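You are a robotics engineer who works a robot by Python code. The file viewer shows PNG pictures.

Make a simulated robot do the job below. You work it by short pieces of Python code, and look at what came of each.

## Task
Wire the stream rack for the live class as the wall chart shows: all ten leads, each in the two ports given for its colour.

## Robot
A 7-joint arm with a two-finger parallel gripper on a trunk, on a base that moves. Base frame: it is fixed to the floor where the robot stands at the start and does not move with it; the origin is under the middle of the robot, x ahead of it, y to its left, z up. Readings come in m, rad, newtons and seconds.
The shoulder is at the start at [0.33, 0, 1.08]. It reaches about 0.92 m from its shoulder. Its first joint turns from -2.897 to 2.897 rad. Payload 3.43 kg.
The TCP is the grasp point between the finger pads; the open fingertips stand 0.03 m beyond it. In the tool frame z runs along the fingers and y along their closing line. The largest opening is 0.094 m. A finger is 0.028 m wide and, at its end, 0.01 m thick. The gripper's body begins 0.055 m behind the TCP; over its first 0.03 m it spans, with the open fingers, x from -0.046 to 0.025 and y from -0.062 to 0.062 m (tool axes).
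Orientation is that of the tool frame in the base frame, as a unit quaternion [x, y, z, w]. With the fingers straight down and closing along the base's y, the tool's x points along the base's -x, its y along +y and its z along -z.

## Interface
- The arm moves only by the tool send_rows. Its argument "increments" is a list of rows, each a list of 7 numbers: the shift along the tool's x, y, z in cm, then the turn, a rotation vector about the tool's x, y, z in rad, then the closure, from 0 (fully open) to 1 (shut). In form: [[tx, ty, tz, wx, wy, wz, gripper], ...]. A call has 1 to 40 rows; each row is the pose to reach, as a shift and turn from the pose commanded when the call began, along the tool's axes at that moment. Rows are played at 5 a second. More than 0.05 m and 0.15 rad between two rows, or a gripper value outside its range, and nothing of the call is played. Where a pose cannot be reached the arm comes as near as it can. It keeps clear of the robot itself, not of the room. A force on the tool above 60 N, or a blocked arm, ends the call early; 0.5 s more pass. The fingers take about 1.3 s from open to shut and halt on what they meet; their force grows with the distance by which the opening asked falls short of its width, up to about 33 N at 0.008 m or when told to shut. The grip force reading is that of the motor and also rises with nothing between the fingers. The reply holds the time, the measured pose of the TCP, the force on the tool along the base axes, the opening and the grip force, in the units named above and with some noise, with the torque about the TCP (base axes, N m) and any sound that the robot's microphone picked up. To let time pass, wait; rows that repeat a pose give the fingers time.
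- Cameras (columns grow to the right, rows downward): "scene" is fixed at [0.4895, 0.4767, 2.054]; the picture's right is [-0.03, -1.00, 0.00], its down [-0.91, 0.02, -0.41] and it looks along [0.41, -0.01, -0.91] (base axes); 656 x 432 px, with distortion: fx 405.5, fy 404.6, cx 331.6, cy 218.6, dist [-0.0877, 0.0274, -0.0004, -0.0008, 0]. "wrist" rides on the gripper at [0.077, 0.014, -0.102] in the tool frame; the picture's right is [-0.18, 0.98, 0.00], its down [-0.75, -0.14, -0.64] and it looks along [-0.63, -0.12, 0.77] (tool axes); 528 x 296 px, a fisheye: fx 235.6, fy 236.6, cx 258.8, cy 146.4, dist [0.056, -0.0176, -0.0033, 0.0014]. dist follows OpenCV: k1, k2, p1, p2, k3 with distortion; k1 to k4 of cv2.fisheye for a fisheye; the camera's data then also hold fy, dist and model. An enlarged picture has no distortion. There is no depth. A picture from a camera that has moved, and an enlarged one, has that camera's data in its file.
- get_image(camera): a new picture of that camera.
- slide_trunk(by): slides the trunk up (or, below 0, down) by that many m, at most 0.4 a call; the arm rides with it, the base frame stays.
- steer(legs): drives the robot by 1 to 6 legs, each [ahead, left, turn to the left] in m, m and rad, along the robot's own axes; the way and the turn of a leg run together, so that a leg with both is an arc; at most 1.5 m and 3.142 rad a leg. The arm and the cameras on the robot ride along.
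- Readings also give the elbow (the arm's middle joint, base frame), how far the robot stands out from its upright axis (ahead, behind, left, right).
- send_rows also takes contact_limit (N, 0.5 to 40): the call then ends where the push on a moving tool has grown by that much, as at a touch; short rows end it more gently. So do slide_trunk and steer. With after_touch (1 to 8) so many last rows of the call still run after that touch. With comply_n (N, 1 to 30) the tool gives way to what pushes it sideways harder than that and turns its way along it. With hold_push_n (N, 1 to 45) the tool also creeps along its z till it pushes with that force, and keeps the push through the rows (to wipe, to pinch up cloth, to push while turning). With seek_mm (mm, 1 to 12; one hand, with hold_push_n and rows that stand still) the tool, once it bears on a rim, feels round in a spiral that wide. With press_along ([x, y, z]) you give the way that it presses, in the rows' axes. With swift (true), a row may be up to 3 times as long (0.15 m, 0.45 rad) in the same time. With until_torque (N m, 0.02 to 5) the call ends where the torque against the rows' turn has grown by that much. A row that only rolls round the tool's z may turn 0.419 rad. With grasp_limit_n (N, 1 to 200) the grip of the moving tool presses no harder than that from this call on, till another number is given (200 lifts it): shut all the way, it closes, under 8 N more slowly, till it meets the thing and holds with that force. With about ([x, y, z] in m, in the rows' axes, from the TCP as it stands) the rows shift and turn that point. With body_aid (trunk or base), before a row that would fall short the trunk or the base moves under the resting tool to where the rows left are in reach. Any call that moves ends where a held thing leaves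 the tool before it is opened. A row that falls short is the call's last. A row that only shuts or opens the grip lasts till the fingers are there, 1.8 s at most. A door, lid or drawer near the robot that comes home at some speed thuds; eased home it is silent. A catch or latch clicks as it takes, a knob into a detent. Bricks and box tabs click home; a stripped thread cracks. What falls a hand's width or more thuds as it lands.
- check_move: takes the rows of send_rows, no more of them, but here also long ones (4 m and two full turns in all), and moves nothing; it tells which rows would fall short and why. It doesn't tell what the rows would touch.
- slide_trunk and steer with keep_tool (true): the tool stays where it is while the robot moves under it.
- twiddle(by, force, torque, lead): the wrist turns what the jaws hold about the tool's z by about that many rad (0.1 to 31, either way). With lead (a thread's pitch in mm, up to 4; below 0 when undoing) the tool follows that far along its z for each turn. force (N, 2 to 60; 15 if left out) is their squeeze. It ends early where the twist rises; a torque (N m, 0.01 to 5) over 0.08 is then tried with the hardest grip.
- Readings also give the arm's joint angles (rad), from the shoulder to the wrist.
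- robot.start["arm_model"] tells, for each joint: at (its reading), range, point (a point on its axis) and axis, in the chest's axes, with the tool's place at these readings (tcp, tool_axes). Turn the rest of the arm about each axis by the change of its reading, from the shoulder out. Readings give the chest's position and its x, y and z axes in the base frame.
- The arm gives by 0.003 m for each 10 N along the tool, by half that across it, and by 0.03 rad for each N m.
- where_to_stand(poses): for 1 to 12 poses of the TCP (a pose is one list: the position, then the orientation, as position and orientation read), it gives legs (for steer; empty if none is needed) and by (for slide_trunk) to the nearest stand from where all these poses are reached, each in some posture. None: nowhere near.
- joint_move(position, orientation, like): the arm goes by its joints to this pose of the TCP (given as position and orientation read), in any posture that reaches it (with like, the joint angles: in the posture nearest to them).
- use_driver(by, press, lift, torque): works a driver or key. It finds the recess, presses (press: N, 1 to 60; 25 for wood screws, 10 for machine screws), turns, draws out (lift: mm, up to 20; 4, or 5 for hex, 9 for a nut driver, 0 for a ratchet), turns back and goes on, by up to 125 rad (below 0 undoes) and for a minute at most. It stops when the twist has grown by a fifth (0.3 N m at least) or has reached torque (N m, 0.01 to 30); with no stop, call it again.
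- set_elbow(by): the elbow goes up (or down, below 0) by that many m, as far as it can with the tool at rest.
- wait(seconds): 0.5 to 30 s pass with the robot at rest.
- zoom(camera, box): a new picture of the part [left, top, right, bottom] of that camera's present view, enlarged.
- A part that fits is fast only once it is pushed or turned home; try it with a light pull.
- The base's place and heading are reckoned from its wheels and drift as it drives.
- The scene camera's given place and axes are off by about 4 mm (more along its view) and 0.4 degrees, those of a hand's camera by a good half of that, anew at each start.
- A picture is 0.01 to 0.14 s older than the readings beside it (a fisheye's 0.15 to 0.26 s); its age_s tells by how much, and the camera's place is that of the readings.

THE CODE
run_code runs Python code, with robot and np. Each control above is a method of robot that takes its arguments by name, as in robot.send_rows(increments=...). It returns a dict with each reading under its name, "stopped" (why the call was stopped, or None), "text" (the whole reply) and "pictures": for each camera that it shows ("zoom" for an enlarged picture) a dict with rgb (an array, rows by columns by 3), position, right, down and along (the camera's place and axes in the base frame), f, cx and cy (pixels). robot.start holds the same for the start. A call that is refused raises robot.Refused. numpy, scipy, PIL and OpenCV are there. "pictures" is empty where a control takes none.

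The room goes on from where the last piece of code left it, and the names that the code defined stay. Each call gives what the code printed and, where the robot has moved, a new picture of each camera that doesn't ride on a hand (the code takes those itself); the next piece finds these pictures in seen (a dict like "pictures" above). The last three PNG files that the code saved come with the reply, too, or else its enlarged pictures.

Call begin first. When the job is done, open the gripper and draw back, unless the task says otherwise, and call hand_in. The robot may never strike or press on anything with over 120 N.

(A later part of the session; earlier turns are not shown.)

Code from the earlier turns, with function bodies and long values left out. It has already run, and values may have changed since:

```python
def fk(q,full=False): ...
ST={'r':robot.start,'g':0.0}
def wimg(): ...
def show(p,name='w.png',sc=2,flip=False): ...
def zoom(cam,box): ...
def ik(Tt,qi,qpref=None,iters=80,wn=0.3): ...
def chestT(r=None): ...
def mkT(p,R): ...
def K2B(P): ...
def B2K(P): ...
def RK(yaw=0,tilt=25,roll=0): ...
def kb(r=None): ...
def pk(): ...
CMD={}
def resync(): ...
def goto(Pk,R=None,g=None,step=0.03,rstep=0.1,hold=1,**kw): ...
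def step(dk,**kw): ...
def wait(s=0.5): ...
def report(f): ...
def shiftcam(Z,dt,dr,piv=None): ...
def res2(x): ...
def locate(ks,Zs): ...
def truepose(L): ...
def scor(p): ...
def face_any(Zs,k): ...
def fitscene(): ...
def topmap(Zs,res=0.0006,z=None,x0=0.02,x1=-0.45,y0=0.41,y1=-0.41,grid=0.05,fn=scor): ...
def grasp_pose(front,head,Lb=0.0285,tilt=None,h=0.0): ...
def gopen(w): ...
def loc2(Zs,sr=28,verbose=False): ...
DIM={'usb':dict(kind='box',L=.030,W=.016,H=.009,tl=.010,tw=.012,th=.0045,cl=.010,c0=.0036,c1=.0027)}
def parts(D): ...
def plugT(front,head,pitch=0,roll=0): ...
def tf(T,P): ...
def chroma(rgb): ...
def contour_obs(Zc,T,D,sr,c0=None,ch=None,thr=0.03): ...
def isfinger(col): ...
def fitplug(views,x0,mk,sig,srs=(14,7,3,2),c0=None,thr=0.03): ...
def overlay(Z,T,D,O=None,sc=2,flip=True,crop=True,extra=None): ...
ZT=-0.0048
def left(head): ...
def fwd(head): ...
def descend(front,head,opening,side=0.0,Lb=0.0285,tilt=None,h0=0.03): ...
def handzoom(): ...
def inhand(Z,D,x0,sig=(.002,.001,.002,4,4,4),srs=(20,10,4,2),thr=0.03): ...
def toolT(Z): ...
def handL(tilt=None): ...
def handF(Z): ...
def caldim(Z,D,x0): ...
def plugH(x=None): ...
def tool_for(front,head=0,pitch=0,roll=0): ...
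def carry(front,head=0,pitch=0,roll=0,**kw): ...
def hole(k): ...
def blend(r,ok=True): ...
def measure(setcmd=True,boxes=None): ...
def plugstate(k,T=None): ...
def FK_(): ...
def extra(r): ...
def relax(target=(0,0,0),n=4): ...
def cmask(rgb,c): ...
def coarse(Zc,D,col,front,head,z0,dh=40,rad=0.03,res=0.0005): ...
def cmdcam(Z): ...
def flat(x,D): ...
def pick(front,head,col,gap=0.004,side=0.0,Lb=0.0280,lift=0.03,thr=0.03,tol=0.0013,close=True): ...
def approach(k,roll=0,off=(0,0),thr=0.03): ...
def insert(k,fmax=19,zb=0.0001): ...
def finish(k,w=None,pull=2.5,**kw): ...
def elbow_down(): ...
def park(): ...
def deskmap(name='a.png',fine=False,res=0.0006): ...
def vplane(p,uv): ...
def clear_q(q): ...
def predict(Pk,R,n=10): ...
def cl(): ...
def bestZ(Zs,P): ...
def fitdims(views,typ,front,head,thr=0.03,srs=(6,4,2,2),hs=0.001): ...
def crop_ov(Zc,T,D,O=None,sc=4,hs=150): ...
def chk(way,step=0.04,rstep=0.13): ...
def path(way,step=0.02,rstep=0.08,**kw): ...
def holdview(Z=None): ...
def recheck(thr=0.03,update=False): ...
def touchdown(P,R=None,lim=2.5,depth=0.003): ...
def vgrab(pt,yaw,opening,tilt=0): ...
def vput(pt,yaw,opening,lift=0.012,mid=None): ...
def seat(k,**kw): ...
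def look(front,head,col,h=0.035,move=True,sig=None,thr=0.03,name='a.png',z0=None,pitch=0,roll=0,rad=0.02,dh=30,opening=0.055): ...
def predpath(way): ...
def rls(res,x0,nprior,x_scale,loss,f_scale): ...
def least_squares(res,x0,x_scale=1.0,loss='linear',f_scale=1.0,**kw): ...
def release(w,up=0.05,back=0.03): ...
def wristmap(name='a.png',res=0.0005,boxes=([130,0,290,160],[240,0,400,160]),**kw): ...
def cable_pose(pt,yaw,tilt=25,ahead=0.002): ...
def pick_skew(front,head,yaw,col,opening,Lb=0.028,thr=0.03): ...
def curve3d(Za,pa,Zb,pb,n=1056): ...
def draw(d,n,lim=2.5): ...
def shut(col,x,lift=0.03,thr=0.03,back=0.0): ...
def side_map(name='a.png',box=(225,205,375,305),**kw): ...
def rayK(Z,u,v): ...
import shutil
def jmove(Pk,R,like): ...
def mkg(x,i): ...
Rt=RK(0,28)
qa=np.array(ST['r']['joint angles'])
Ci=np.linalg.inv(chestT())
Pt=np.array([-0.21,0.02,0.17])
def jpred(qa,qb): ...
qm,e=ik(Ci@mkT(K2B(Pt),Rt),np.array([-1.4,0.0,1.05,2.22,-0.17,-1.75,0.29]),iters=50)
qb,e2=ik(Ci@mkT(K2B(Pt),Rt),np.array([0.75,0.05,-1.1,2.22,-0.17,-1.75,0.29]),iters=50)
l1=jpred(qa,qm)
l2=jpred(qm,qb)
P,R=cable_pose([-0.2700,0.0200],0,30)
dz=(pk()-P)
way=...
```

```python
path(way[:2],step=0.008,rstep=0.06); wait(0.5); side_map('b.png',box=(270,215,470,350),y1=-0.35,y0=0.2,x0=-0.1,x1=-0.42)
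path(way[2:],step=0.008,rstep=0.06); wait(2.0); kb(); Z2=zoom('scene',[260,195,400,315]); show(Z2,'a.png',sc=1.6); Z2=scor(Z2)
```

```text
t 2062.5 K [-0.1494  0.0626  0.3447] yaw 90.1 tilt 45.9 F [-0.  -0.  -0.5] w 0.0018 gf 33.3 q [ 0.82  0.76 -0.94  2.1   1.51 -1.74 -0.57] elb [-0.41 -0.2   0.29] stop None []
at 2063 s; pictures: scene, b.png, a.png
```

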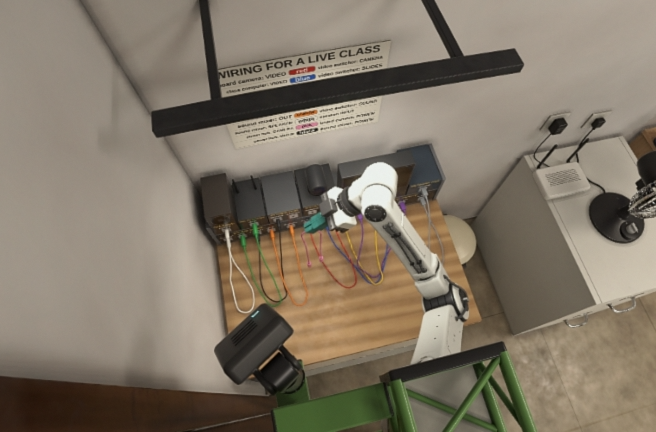

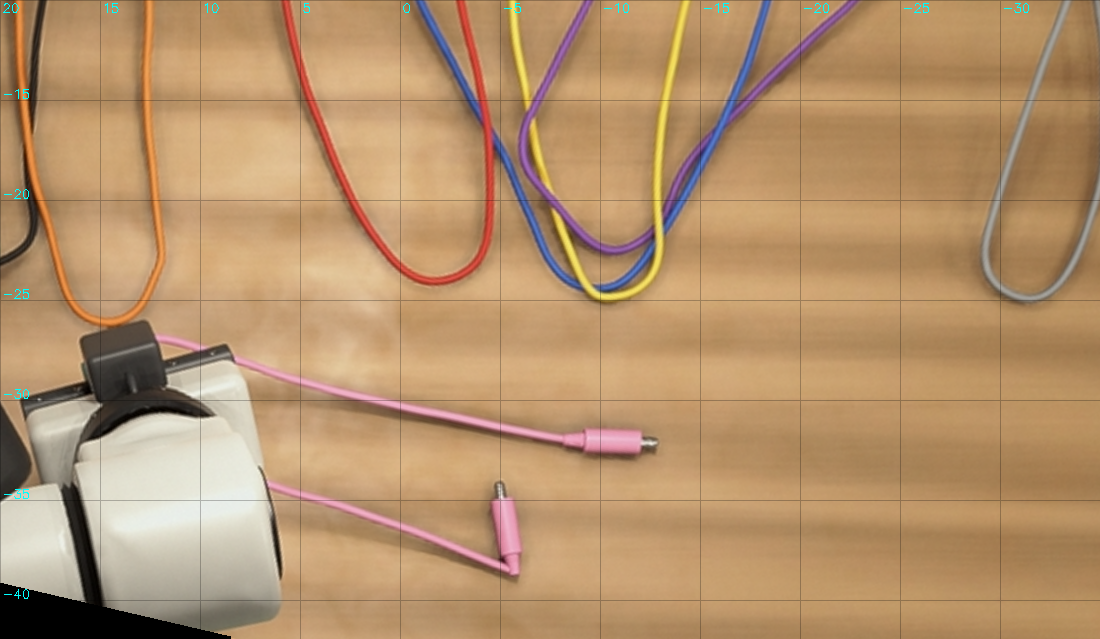

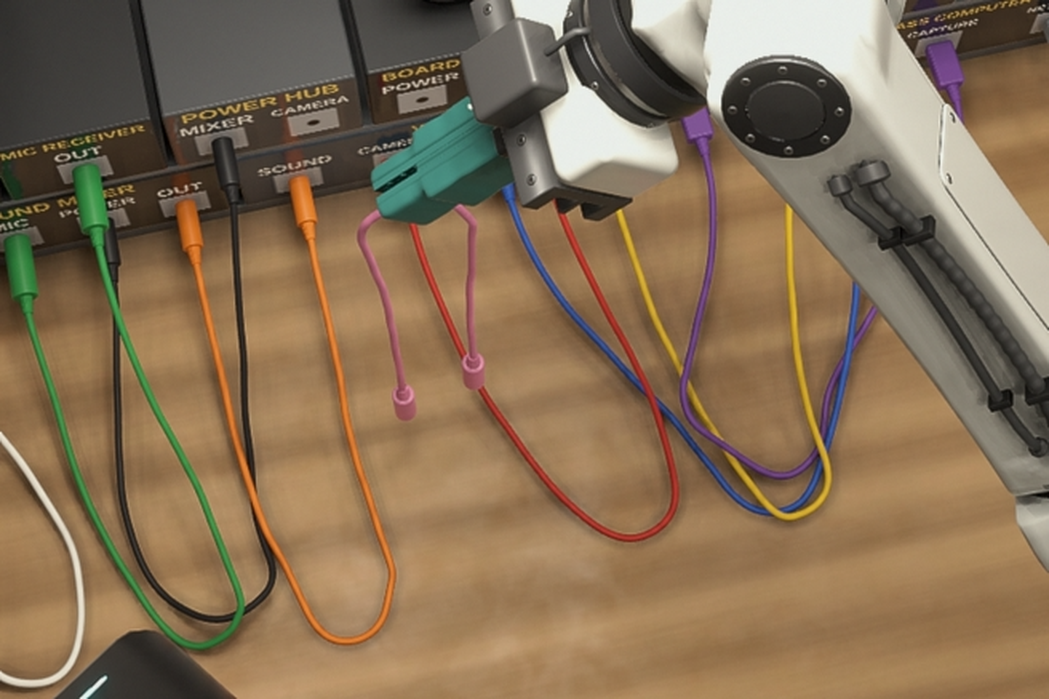

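```python
for u,v in [(405,417),(475,385)]:
    o,d=rayK(Z2,u/1.6,v/1.6); print([(o+d*(zz-o[2])/d[2]).round(3) for zz in (0.03,0.06,0.09)])
y=0.068
lay=[(np.array([x,y,zz]),RK(90,t)) for x,zz,t in [(-.148,.31,45),(-.155,.29,45),(-.20,.272,44),(-.26,.243,42),(-.325,.19,40),(-.38,.125,37),(-.415,.07,35),(-.428,.045,33)]]
print(chk(lay)); path(lay[:1],step=0.006); wait(1.5); path(lay[1:],step=0.008); wait(0.6); kb(); show(zoom('scene',[250,225,400,345]),'a.png',sc=1.5)
```

```text
[array([-0.154,  0.095,  0.03 ]), array([-0.163,  0.095,  0.06 ]), array([-0.173,  0.096,  0.09 ])]
[array([-0.145,  0.053,  0.03 ]), array([-0.154,  0.055,  0.06 ]), array([-0.164,  0.056,  0.09 ])]
('would fall short: row 14, 15 (row 14: joint 3 at its end (1 is at the shoulder); short by 0.013 m and 0.017 rad; another posture of the arm reaches the last pose; with body_aid the robot looks for a place from which the rows are in reach)', 15)
PATH [-0.415  0.068  0.07 ] ['out of reach, approached as far as the arm can: row 8 (row 8: joint 3 at its end (1 is at the shoulder); short by 0.007 m and 0.0 rad)'] [ 0.2741 -0.1577 -0.5   ]
t 2078.5 K [-0.4069  0.0682  0.081 ] yaw 90.1 tilt 35.3 F [ 0.1  0.3 -0.4] w 0.0017 gf 33.3 q [ 1.81  0.87 -2.56  2.43  0.81 -1.15 -0.68] elb [-0.66 -0.28  0.28] stop None []
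at 2078 s; pictures: scene, a.png
```

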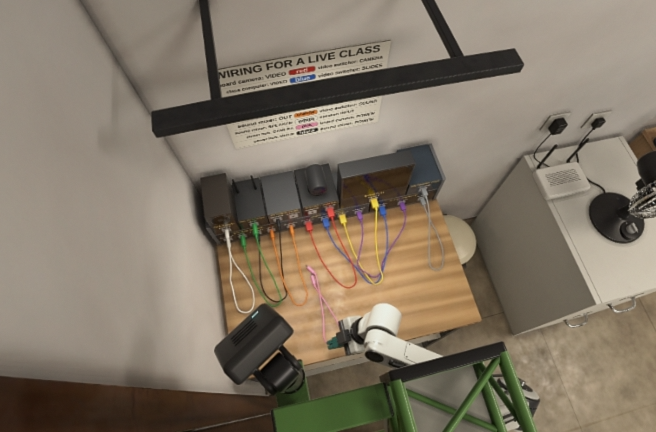

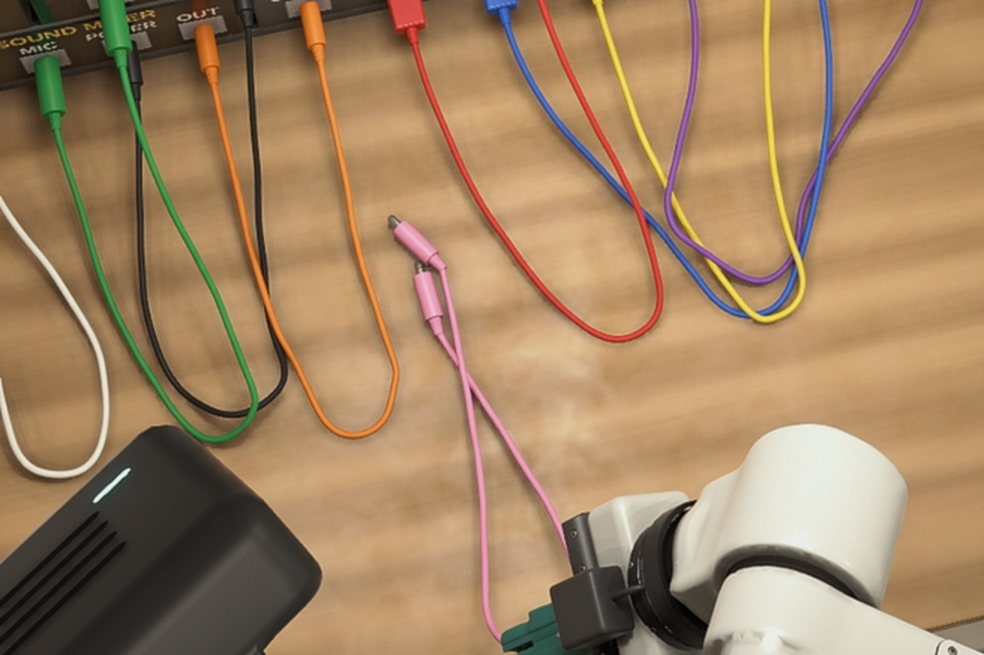

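```python
resync(); way=[(np.array([-0.405,0.066,0.04]),RK(88,35))]; print(chk(way)); path(way,step=0.008); kb(); step([0,0,0],g=gopen(0.014),hold=3); wait(0.8)
way=[(np.array([-0.385,0.055,0.085]),RK(85,35)),(np.array([-0.30,0.04,0.14]),RK(45,30)),(np.array([-0.22,0.06,0.10]),RK(10,22))]
print(chk(way)); path(way,step=0.02,rstep=0.1); step([0,0,0],g=gopen(0.05),hold=3); wait(0.7); kb(); cl()
w=wristmap('a.png',res=0.0002,x0=-0.12,x1=-0.27,y0=0.16,y1=0.0,grid=0.01,z=ZT+0.006)
```

```text
('would fall short: row 1, 2 (row 1: joint 3 at its end (1 is at the shoulder); short by 0.017 m and 0.017 rad; another posture of the arm reaches the last pose; with body_aid the robot looks for a place from which the rows are in reach)', 2)
PATH [-0.405  0.066  0.04 ] ['out of reach, approached as far as the arm can: row 1 (row 1: joint 3 at its end (1 is at the shoulder); short by 0.004 m and 0.0 rad)'] [ 1.2925 -0.6704  0.1   ]
t 2078.9 K [-0.4069  0.0666  0.0783] yaw 90.1 tilt 35.3 F [ 1.3 -0.7  0.1] w 0.0017 gf 33.4 q [ 1.78  0.89 -2.56  2.42  0.81 -1.11 -0.66] elb [-0.65 -0.29  0.29] stop None []
('every row is in reach', 12)
t 2088.1 K [-0.2192  0.0616  0.1001] yaw 10.0 tilt 22.3 F [ 0.2  0.  -0.1] w 0.0495 gf 0.1 q [ 1.7   0.18 -2.22  2.12  0.   -1.65  0.37] elb [-0.59 -0.06  0.18] stop None []
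clear wrist/body/elbow/elbow-z [0.245 0.276 0.386 0.105]
at 2088 s; pictures: scene, a.png
```

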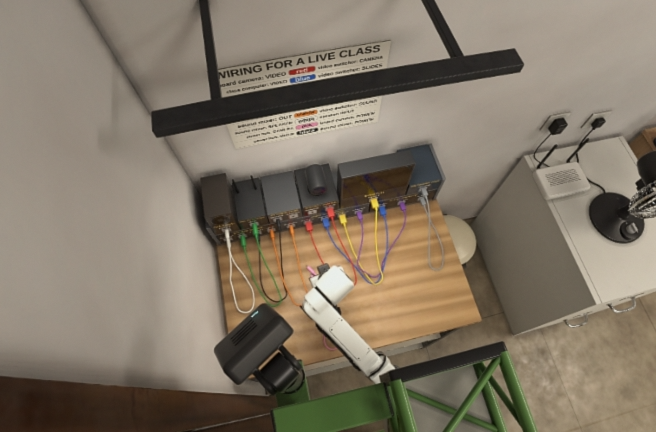

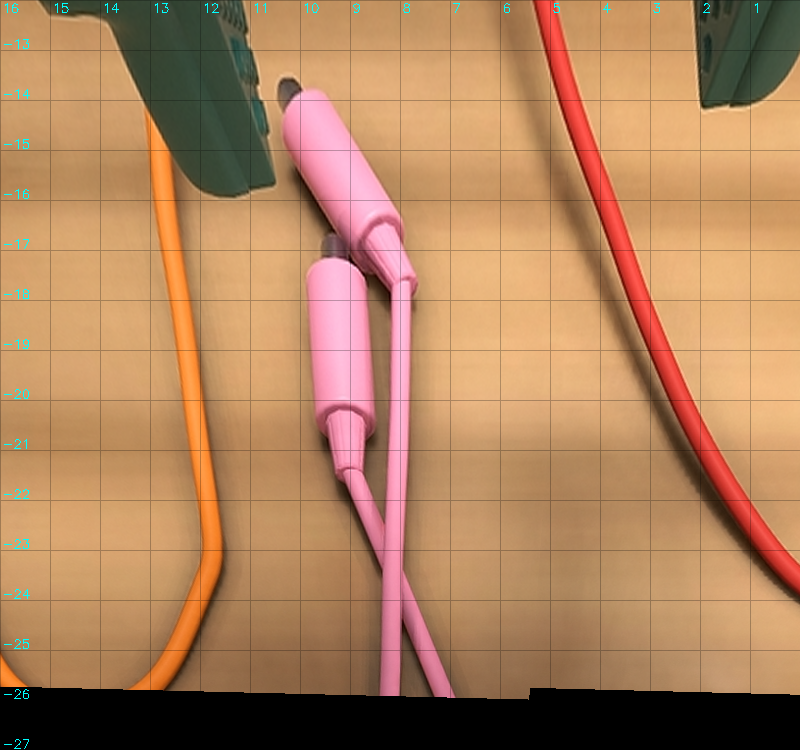

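```python
xl=look([-0.143,0.099],30,'pink',opening=0.03,rad=0.006,dh=12,h=0.04,name='c.png'); fr,hd=flat(xl,DIM['dc']); print(fr,hd)
if np.linalg.norm(fr-[-0.143,0.099])<0.005:
    P,R=grasp_pose(fr,hd,Lb=0.014,tilt=18)
    goto(P+[0,0,0.03],R,g=gopen(0.018),hold=3); touchdown(P,R); kb(); dz=pk()-P; print(dz.round(4)); wait(0.5); show(zoom('wrist',[190,10,330,150]),'b.png',sc=1,flip=True)
    if dz[2]<0.002:
        step([0,0,0],g=1.0,hold=3); wait(0.7); kb(); z=B2K(CMD['p'])[2]; p=B2K(CMD['p'])
        path([(p+[0.006,-0.002,0.008],R),(np.array([-0.112,0.090,z+0.008]),RK(5,18))],step=0.006); goto([-0.112,0.090,z-0.003],step=0.002,contact_limit=2.5,hold=0); wait(0.5); kb()
        step([0,0,0],g=gopen(0.018),hold=3); wait(1.2); step([0,0,0.03],step=0.008)
        xl=look([-0.101,0.091],5,'pink',opening=0.03,rad=0.015,dh=30,h=0.04); fr,hd=flat(xl,DIM['dc']); print(fr,hd)
```

```text
look score 0.82 front [-0.1438  0.0979] z-flat -0.1 mm head/pitch/roll [30.9 -2.   0. ] (133, 0.41, 0.95)
[-0.1439  0.0978] 30.899699952431686
t 2094.4 K [-0.1523  0.0922  0.0291] yaw 30.9 tilt 18.2 F [-0.6 -0.2  0.8] w 0.0179 gf 0.1 q [ 1.94 -0.28 -2.09  1.66 -0.12 -1.5  -0.42] elb [-0.54  0.08  0.19] stop None []
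[ 0.0002 -0.0005  0.001 ]
t 2097.0 K [-0.1522  0.0922  0.0291] yaw 30.8 tilt 18.1 F [0.1 0.3 1.3] w 0.0105 gf 32.7 q [ 1.94 -0.28 -2.09  1.66 -0.12 -1.5  -0.42] elb [-0.54  0.08  0.19] stop None []
t 2101.9 K [-0.1123  0.0901  0.0281] yaw 5.2 tilt 18.1 F [ 0.  -0.4  0.8] w 0.0105 gf 32.9 q [ 2.03 -0.46 -2.06  1.47 -0.38 -1.37 -0.07] elb [-0.51  0.13  0.22] stop None []
look score 0.89 front [-0.1008  0.0904] z-flat 0.0 mm head/pitch/roll [5.5 0.  0. ] (142, 0.13, 0.99)
[-0.1008  0.0904] 5.524944291239638
at 2107 s; pictures: scene, c.png, b.png, a.png
```

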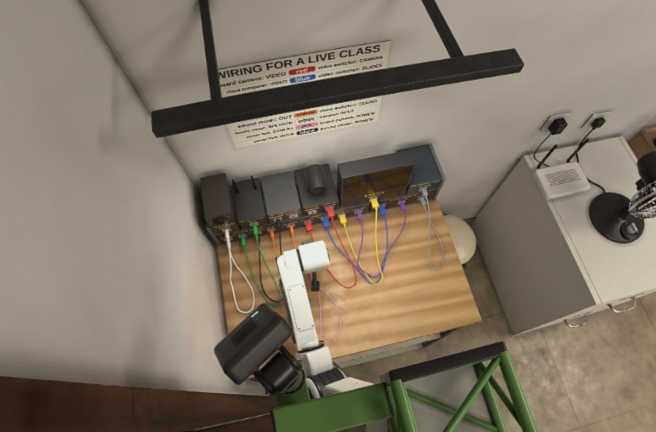

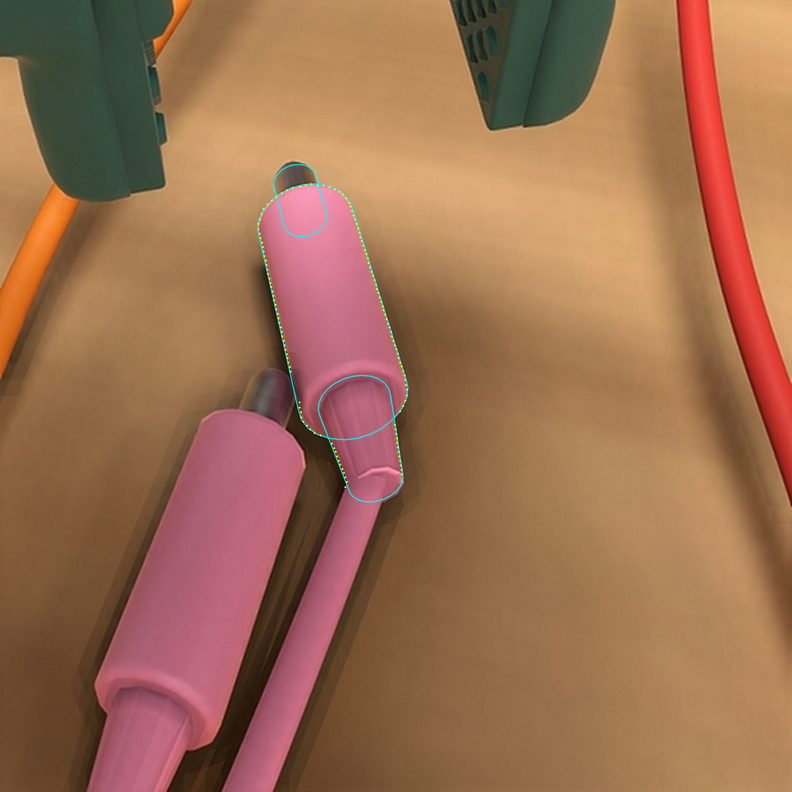

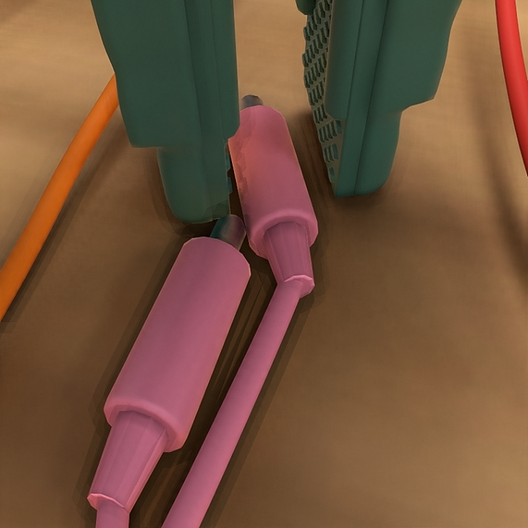

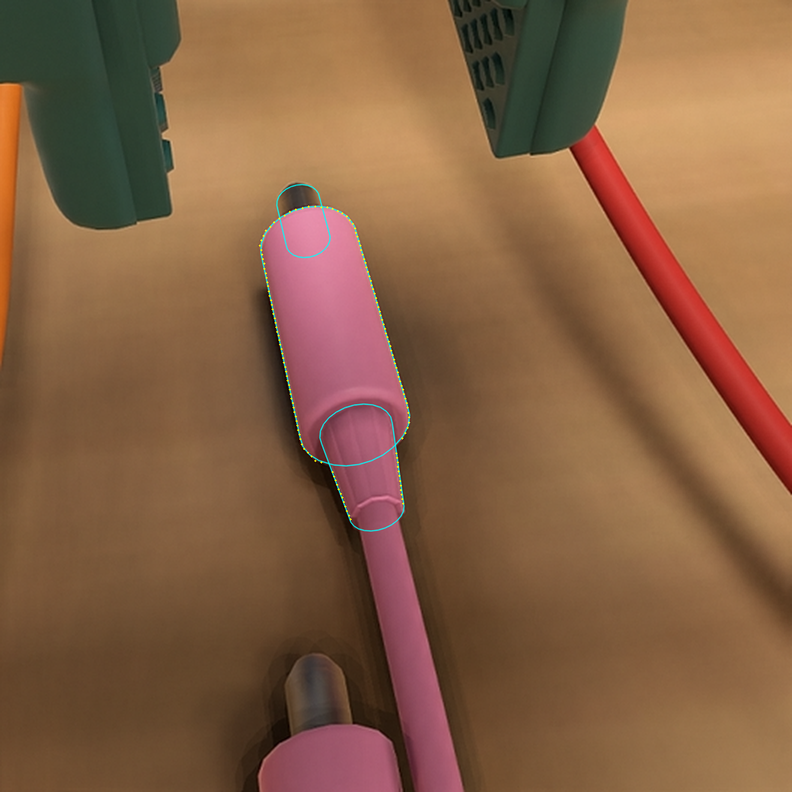

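```python
pick(fr,hd,'pink',gap=0.004,Lb=0.029); shutil.copy('a.png','c.png')
if 0.0095<ST['r']['gripper_width']<0.012:
    way=[tool_for([-0.09,0.075,0.08],2,0,0),tool_for([-0.05,0.05,0.103],0,0,0)]
    predpath(way+[tool_for([0.004,0.05,0.101],0,0,0)]); print(chk(way+[tool_for([0.004,0.05,0.101],0,0,0)]))
    if path(way,step=0.012): kb(); approach('cam_pow'); show(wimg(),'b.png',flip=True)
```

```text
t 2111.8 K [-0.1268  0.0881  0.0287] yaw 5.7 tilt 22.2 F [-0.4 -0.3  1.3] w 0.0196 gf 0.1 q [ 1.89 -0.37 -1.98  1.58 -0.32 -1.33 -0.03] elb [-0.54  0.11  0.21] stop None []
above touch height by [0.0011 0.0004 0.0004]
astride [28.3  0.7  6. ] [-0.4 -0.6  0. ] (128, 0.2, 0.99)
t 2113.8 K [-0.1266  0.0882  0.0287] yaw 5.7 tilt 22.2 F [-0.2 -0.1  1.2] w 0.0104 gf 32.9 q [ 1.89 -0.37 -1.98  1.57 -0.32 -1.33 -0.03] elb [-0.54  0.11  0.21] stop None []
t 2115.5 K [-0.127   0.0884  0.0575] yaw 5.7 tilt 22.2 F [0.1 0.1 0. ] w 0.0104 gf 33.2 q [ 1.89 -0.39 -1.98  1.65 -0.34 -1.41 -0.06] elb [-0.53  0.12  0.21] stop None []
held [28.7 -0.8  6. ] [-0.2 -0.2 -0. ] (55, 0.66, 0.73)
   [-0.117  0.075  0.107] [ 1.97 -0.48 -2.03  1.71 -0.42 -1.52 -0.09] 0.0 [0.219 0.25  0.182 0.14 ]
   [-0.077  0.051  0.13 ] [ 2.16 -0.59 -2.1   1.62 -0.47 -1.52 -0.15] 0.0 [0.228 0.264 0.172 0.156]
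   [-0.023  0.051  0.128] [ 2.33 -0.71 -2.19  1.39 -0.52 -1.42 -0.16] 0.0 [0.244 0.285 0.171 0.181]
('every row is in reach', 6)
t 2120.1 K [-0.0765  0.0494  0.1303] yaw -0.3 tilt 22.1 F [ 0.2 -0.   0.3] w 0.0104 gf 33.3 q [ 2.16 -0.6  -2.09  1.62 -0.48 -1.51 -0.16] elb [-0.46  0.15  0.25] stop None []
  tip-hole mm [-14.26   0.5    0.17] gap 22.26 head/pitch/roll [-0.1  0.   0. ] fix (37, ['cam_vid', 'hub_cam', 'sw_cam', 'sw_scr', 'sw_sli', 'sw_snd']) 0.013 F [ 0.  -0.3 -0.3]
  in hand [28.5 -0.8  6. ] [-0.2 -0.3 -0. ] (70, 0.27, 0.8)
  tip-hole mm [-2.6  -0.11  0.04] gap 10.60 head/pitch/roll [-0.1  0.   0. ] fix (41, ['cam_vid', 'hub_cam', 'sw_cam', 'sw_scr', 'sw_sli', 'sw_snd']) 0.016 F [-0.1  0.  -0.6]
  tip-hole mm [-1.42 -0.4  -0.38] gap 9.42 head/pitch/roll [-0.1  0.   0. ] fix (41, ['cam_vid', 'hub_cam', 'sw_cam', 'sw_scr', 'sw_sli', 'sw_snd']) 0.017 F [0.1 0.1 0. ]
  tip-hole mm [-1.35 -0.22 -0.11] gap 9.35 head/pitch/roll [ 0.4 -0.5  0.1] fix (39, ['cam_vid', 'hub_cam', 'sw_cam', 'sw_scr', 'sw_sli', 'sw_snd']) 0.013 F [-0.5 -0.2  0.1]
at 2128 s; pictures: scene, c.png, a.png, b.png
```

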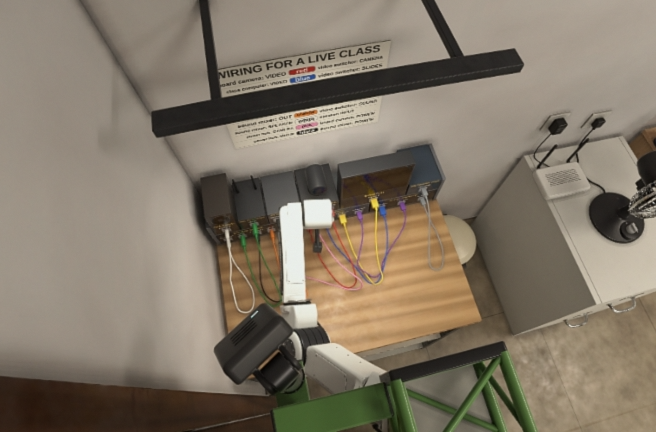

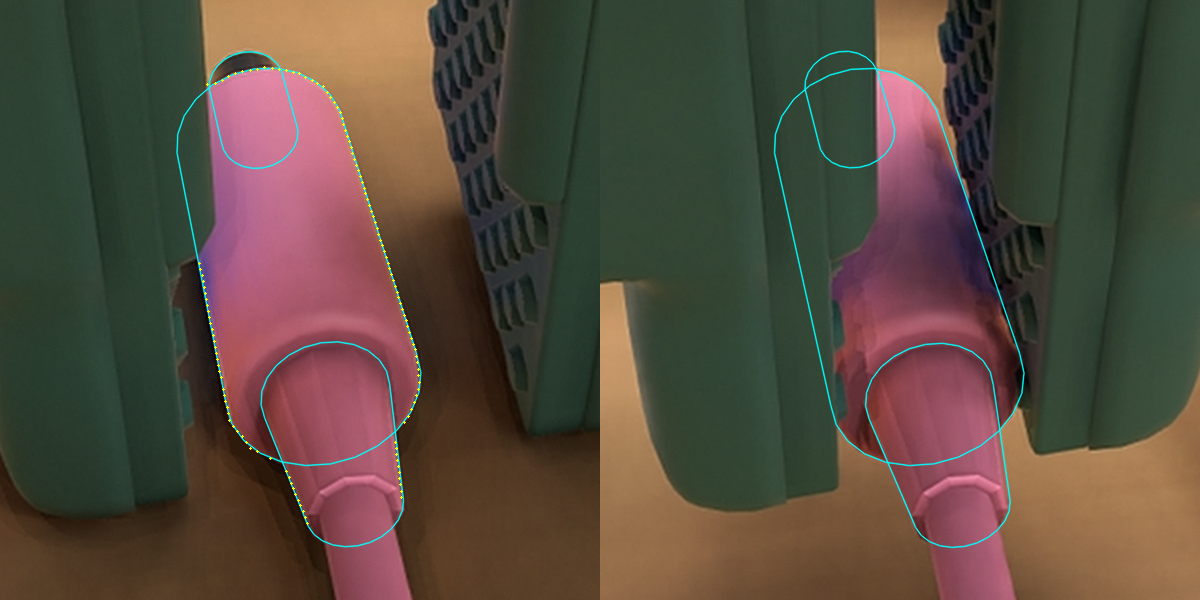

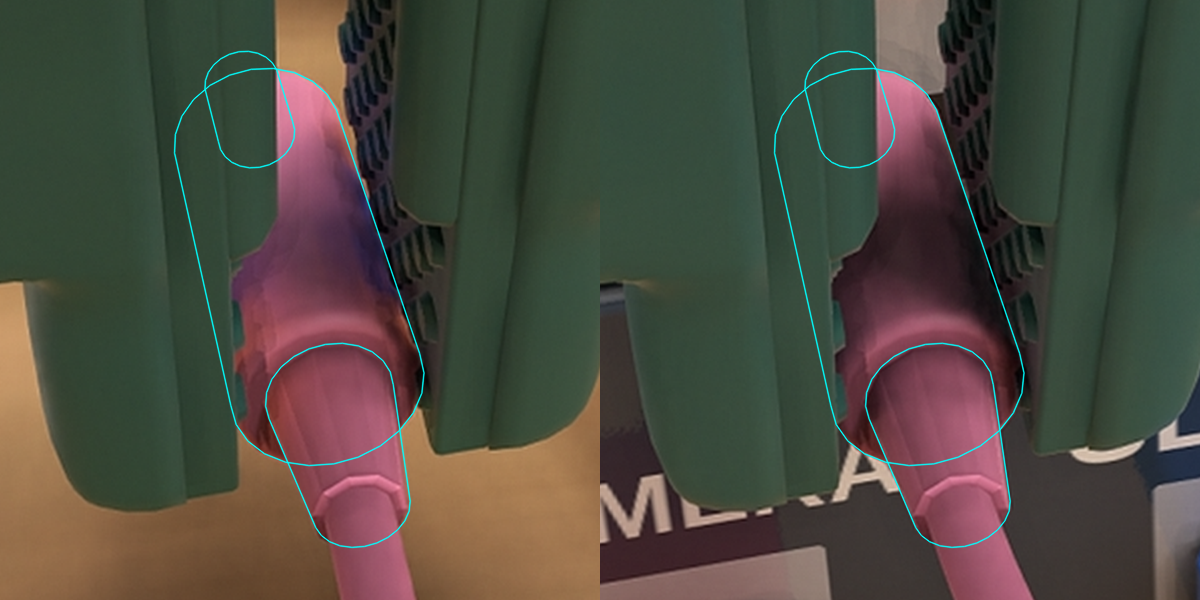

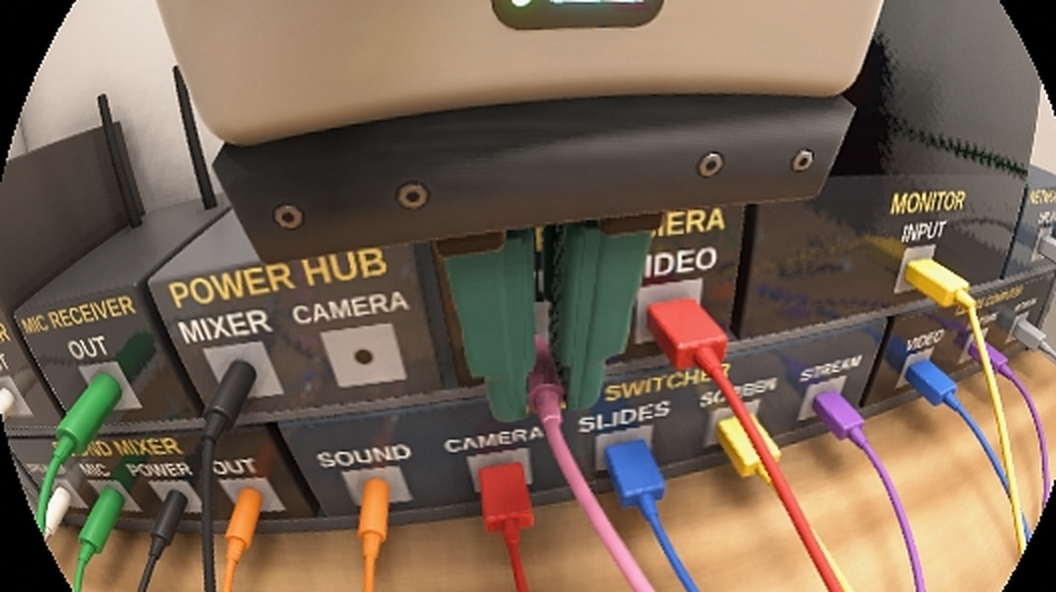

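```python
ok=seat('cam_pow'); print(ok); show(wimg(),'c.png',flip=True)
if ok:
    goto([-0.13,0.05,0.19],step=0.015); Pt=np.array([-0.21,0.02,0.19]); Rt=RK(0,28); goto(Pt,Rt,step=0.02); kb()
    qa=np.array(ST['r']['joint angles']); Ci=np.linalg.inv(chestT()); qb,e2=ik(Ci@mkT(K2B(Pt),Rt),np.array([0.8,0.2,-1.15,2.25,-0.05,-1.8,0.35]),iters=50); l2=jpred(qa,qb); print(qb.round(2),l2)
    if l2[0][2]>0.13 and l2[1][0]<-0.16: jmove(Pt+[0,0.002,0],Rt,qb)
    park(); kb(); deskmap()
```

```text
tip-hole mm [3.6  0.03 0.17] gap 4.40 head/pitch/roll [ 0.3 -0.7  0. ] fix (40, ['cam_vid', 'hub_cam', 'sw_cam', 'sw_scr', 'sw_sli', 'sw_snd']) 0.014 F [-8.3 -0.7  1.8]
  log [[-0.8, -0.0, 0.2], [-2.1, 0.7, 1.4], [-4.0, 0.8, 1.5], [-4.6, 0.5, 1.6], [-8.3, -0.3, 1.5], [-10.1, -0.2, 1.6], [-11.7, 0.1, 0.2], ([-9.2, 0.4, 1.3], ['heard: snap']), [-10.0, 0.2, 2.2], [-14.3, 0.7, 2.4], [-17.2, 1.3, 2.7], [-20.3, 1.2, 3.2]]
  tip-hole mm [ 8.76  0.   -0.2 ] gap -0.76 head/pitch/roll [ 0.3 -1.4 -0.2] fix (40, ['cam_vid', 'hub_cam', 'sw_cam', 'sw_scr', 'sw_sli', 'sw_snd']) 0.014 F [-19.7   0.5   2.7]
  in hand [28.7 -0.8  6. ] [ 0.   0.1 -0. ] (64, 0.42, 0.75)
(['heard: snap'], np.float64(0.0007623189964579107))
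  relaxed [-0.4 -0.6 -1.1] []
  relaxed [2.5 0.3 0.3] []
  tip-hole mm [ 8.74  0.02 -0.07] gap -0.74 head/pitch/roll [ 0.4 -0.  -0. ] fix (40, ['cam_vid', 'hub_cam', 'sw_cam', 'sw_scr', 'sw_sli', 'sw_snd']) 0.014 F [ 3.   0.4 -0.1]
  relaxed [-0.9  0.3  1. ] []
t 2153.1 K [-0.0246  0.05    0.1271] yaw 0.4 tilt 21.7 F [ 0.   0.3 -0.1] w 0.0216 gf 0.1 q [ 2.32 -0.71 -2.17  1.39 -0.53 -1.42 -0.17] elb [-0.42  0.15  0.28] stop None []
t 2155.6 K [-0.0559  0.0502  0.1775] yaw 0.4 tilt 21.7 F [0.4 0.6 0. ] w 0.0216 gf 0.0 q [ 2.23 -0.72 -2.13  1.59 -0.56 -1.58 -0.22] elb [-0.43  0.16  0.28] stop None []
True
t 2158.7 K [-0.2119  0.0212  0.1892] yaw -0.1 tilt 28.1 F [-0.6 -0.6  0.3] w 0.0216 gf 0.1 q [ 1.56 -0.37 -1.68  2.23 -0.4  -1.73 -0.15] elb [-0.58  0.12  0.2 ] stop None []
[ 0.84  0.01 -1.19  2.28 -0.15 -1.82  0.27] (array([-0.229,  0.016,  0.167]), array([-0.21 ,  0.021,  0.19 ]))
t 2161.6 K [-0.209   0.0213  0.1904] yaw 0.0 tilt 28.2 F [ 0.4 -0.1  0.3] w 0.0216 gf 0.1 q [ 0.97  0.01 -1.32  2.28 -0.16 -1.82  0.27] elb [-0.58 -0.01  0.18] stop None []
t 2165.1 K [-0.3595 -0.4711  0.161 ] yaw -50.3 tilt 35.1 F [-0.  -0.1  0.1] w 0.0216 gf 0.0 q [ 1.51  0.18 -0.64  1.97  0.1  -1.51  0.05] elb [-0.59 -0.11  0.19] stop None []
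at 2165 s; pictures: scene, b.png, c.png, a.png
```

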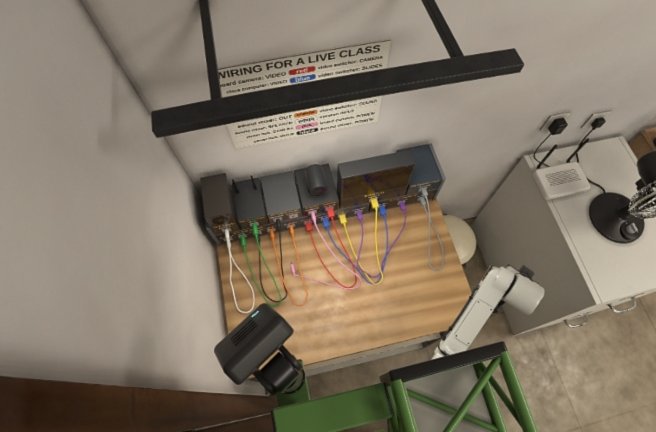

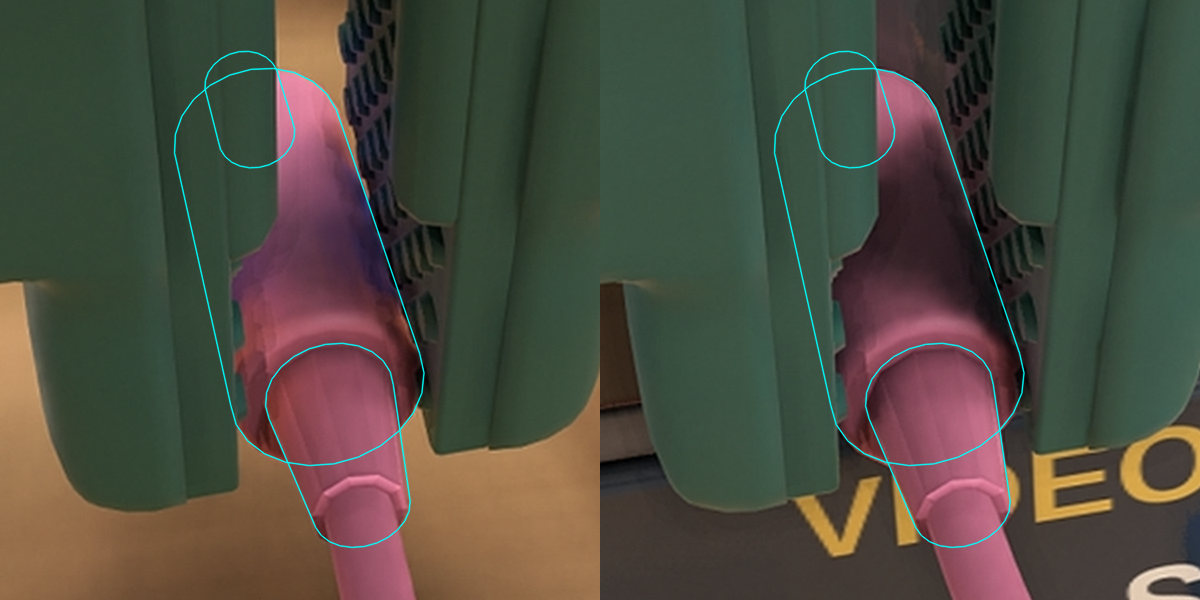

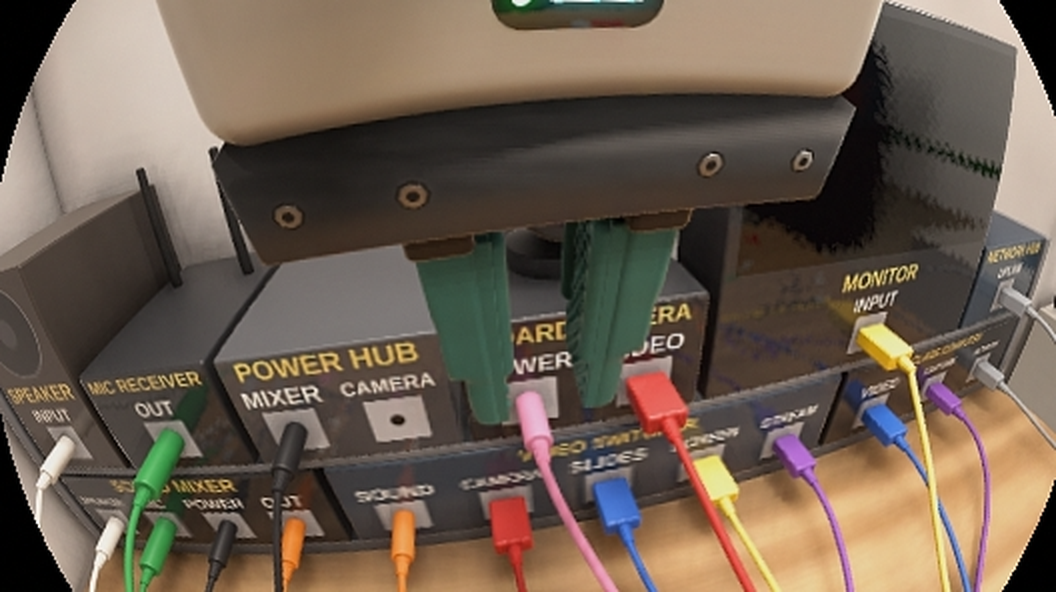

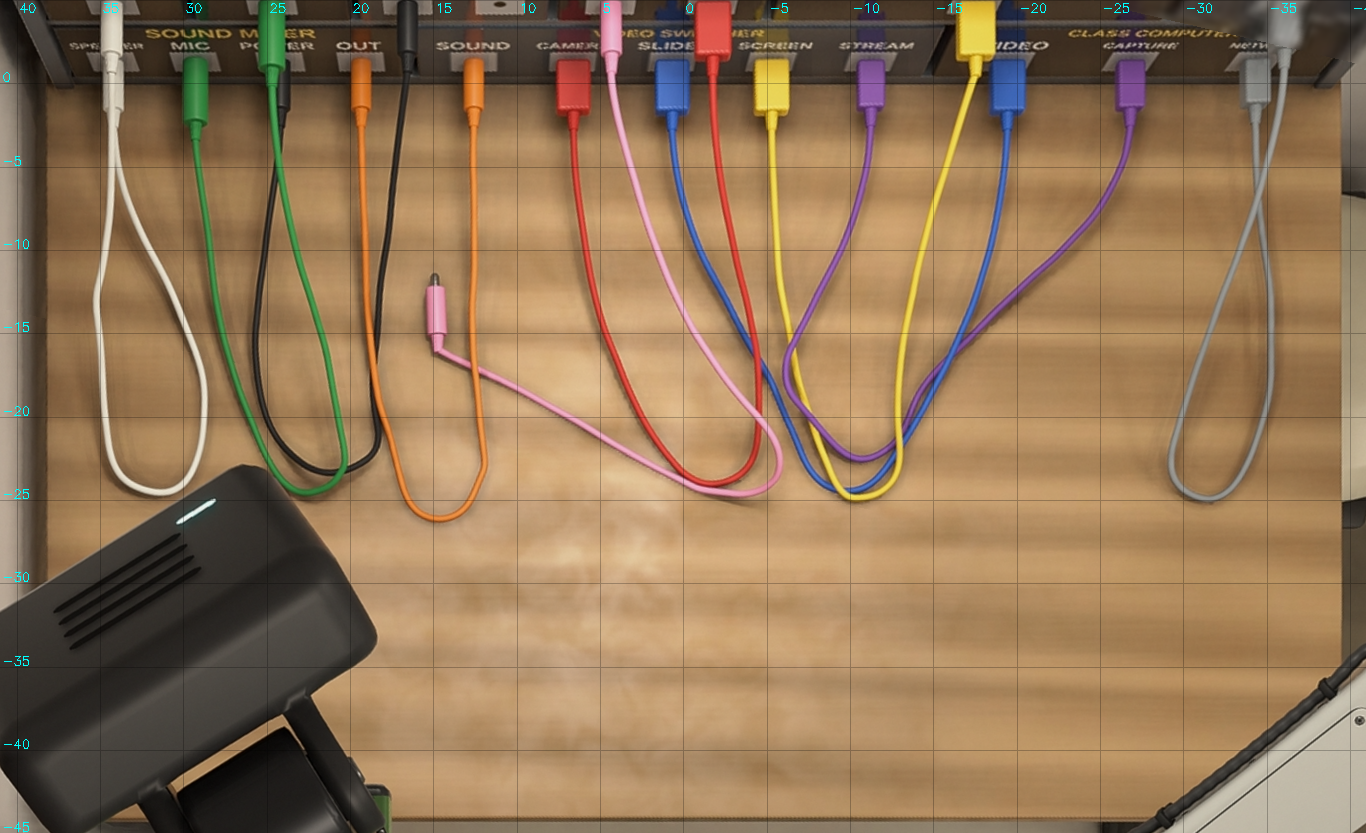

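```python
P,R=cable_pose([-0.200,0.070],61,28)
way=[(np.array([-0.30,-0.15,0.17]),RK(10,28)),(P+[-0.02,-0.02,0.09],R),(P+[0,0,0.035],R)]
print(chk(way)); path(way,step=0.03,rstep=0.11); step([0,0,0],g=gopen(0.013),hold=3); wait(0.7); kb()
w=wristmap('a.png',res=0.0002,x0=-0.11,x1=-0.25,y0=0.19,y1=0.02,grid=0.01,z=ZT+0.002); show(w,'b.png',flip=True)
```

```text
('every row is in reach', 18)
t 2173.2 K [-0.2027  0.0683  0.0633] yaw 61.2 tilt 28.2 F [ 0.1  0.  -0.3] w 0.013 gf 0.0 q [ 0.94 -0.01 -1.11  1.96  0.37 -1.64 -0.82] elb [-0.58 -0.01  0.18] stop None []
at 2173 s; pictures: scene, a.png, b.png
```

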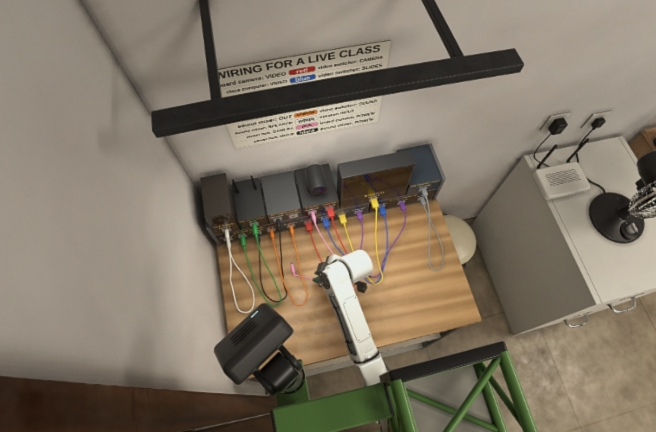

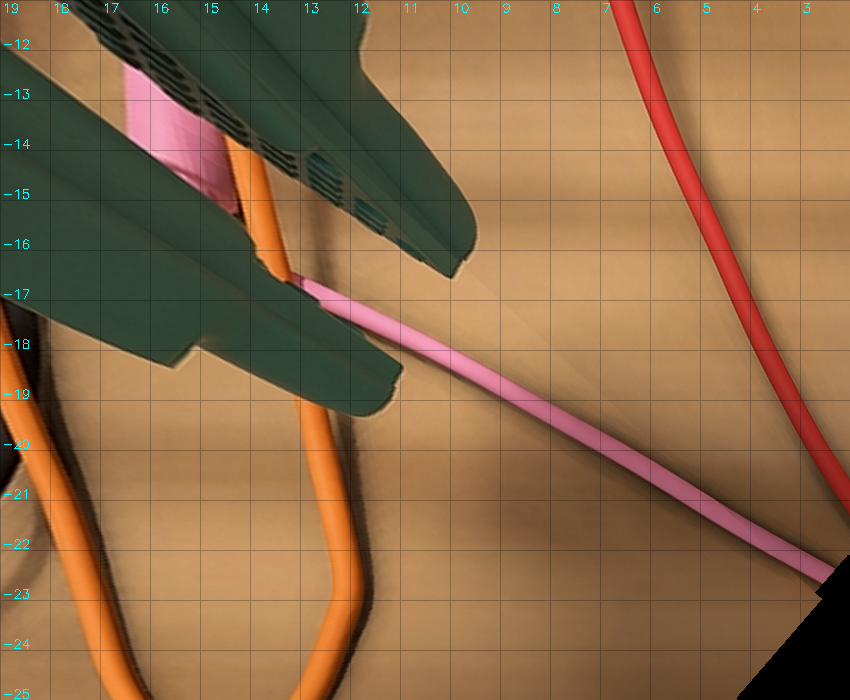

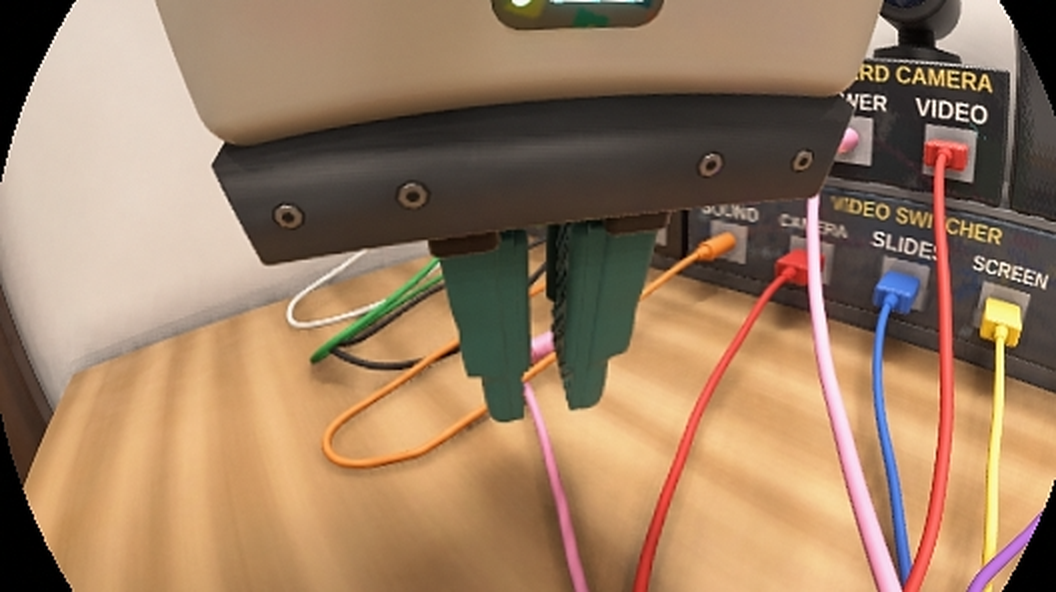

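```python
P,R=cable_pose([-0.1985,0.070],61,28)
goto(P+[0,0,0.02],R); touchdown(P,R); kb(); dz=(pk()-P); print(dz.round(4))
if dz[2]<0.0015:
    step([0,0,0],g=1.0,hold=3); wait(0.7); kb()
    if ST['r']['gripper_width']>0.001:
        p=B2K(CMD['p'])
        way=[(np.array([-0.225,0.04,p[2]+0.01]),RK(58,28)),(np.array([-0.265,0.02,p[2]+0.008]),RK(45,28)),(np.array([-0.295,0.015,p[2]+0.005]),RK(35,28))]
        path(way,step=0.006,rstep=0.05); wait(0.6); kb(); side_map('a.png',box=(250,225,400,335),y1=-0.12,y0=0.25,x0=-0.05,x1=-0.38)
```

```text
t 2177.3 K [-0.1991  0.066   0.0278] yaw 61.3 tilt 28.1 F [0.1 0.2 1.1] w 0.013 gf 0.3 q [ 0.93 -0.02 -1.09  1.87  0.36 -1.55 -0.87] elb [-0.58 -0.01  0.17] stop None []
[ 0.0012 -0.0008 -0.0005]
t 2179.4 K [-0.1991  0.0659  0.0278] yaw 61.3 tilt 28.1 F [-0.6 -0.5  0.8] w 0.002 gf 32.7 q [ 0.93 -0.02 -1.09  1.87  0.36 -1.55 -0.87] elb [-0.58 -0.01  0.17] stop None []
t 2185.4 K [-0.2947  0.016   0.0326] yaw 35.0 tilt 27.7 F [-0.1  0.   0.2] w 0.002 gf 33.4 q [ 1.01 -0.48 -0.8   2.14  0.05 -1.49 -0.93] elb [-0.67  0.12  0.2 ] stop None []
at 2185 s; pictures: scene, a.png
```

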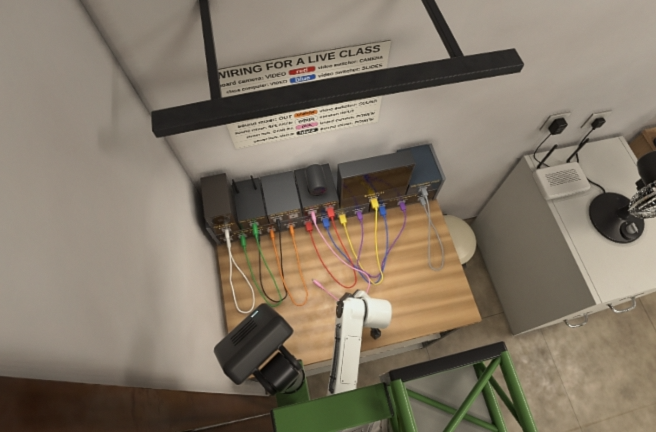

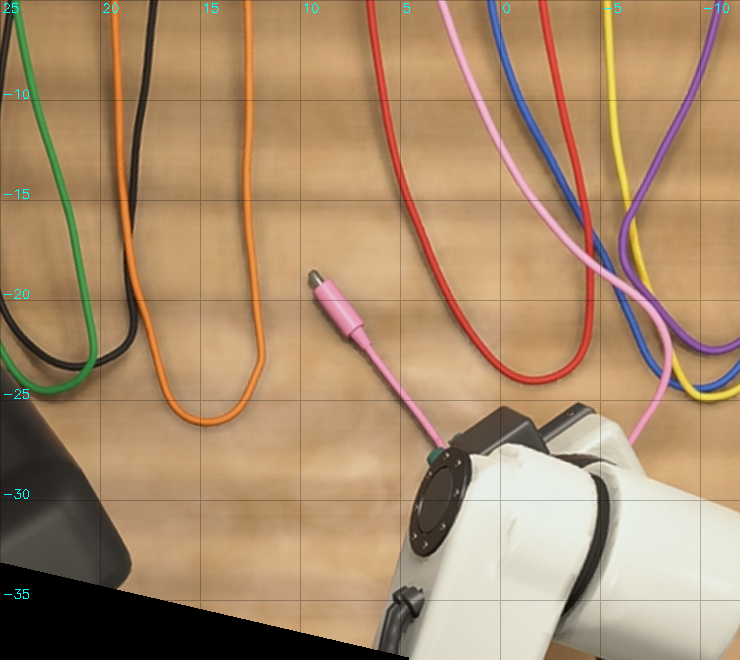

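```python
goto([-0.288,0.012,0.0265],RK(40,28),step=0.003,contact_limit=2.5); step([0,0,0],g=gopen(0.008),hold=3); wait(1.0); step([0,0,0],g=gopen(0.016),hold=3); wait(1.0); step([0,0,0.04],step=0.006); wait(1.5)
side_map('a.png',box=(250,225,400,335),y1=-0.12,y0=0.25,x0=-0.05,x1=-0.38); kb()
```

```text
t 2195.1 K [-0.2893  0.0126  0.0673] yaw 39.5 tilt 27.9 F [ 0.1 -0.1 -0.1] w 0.0156 gf 0.0 q [ 0.98 -0.41 -0.82  2.22  0.09 -1.63 -0.92] elb [-0.66  0.1   0.19] stop None []
at 2195 s; pictures: scene, a.png
```

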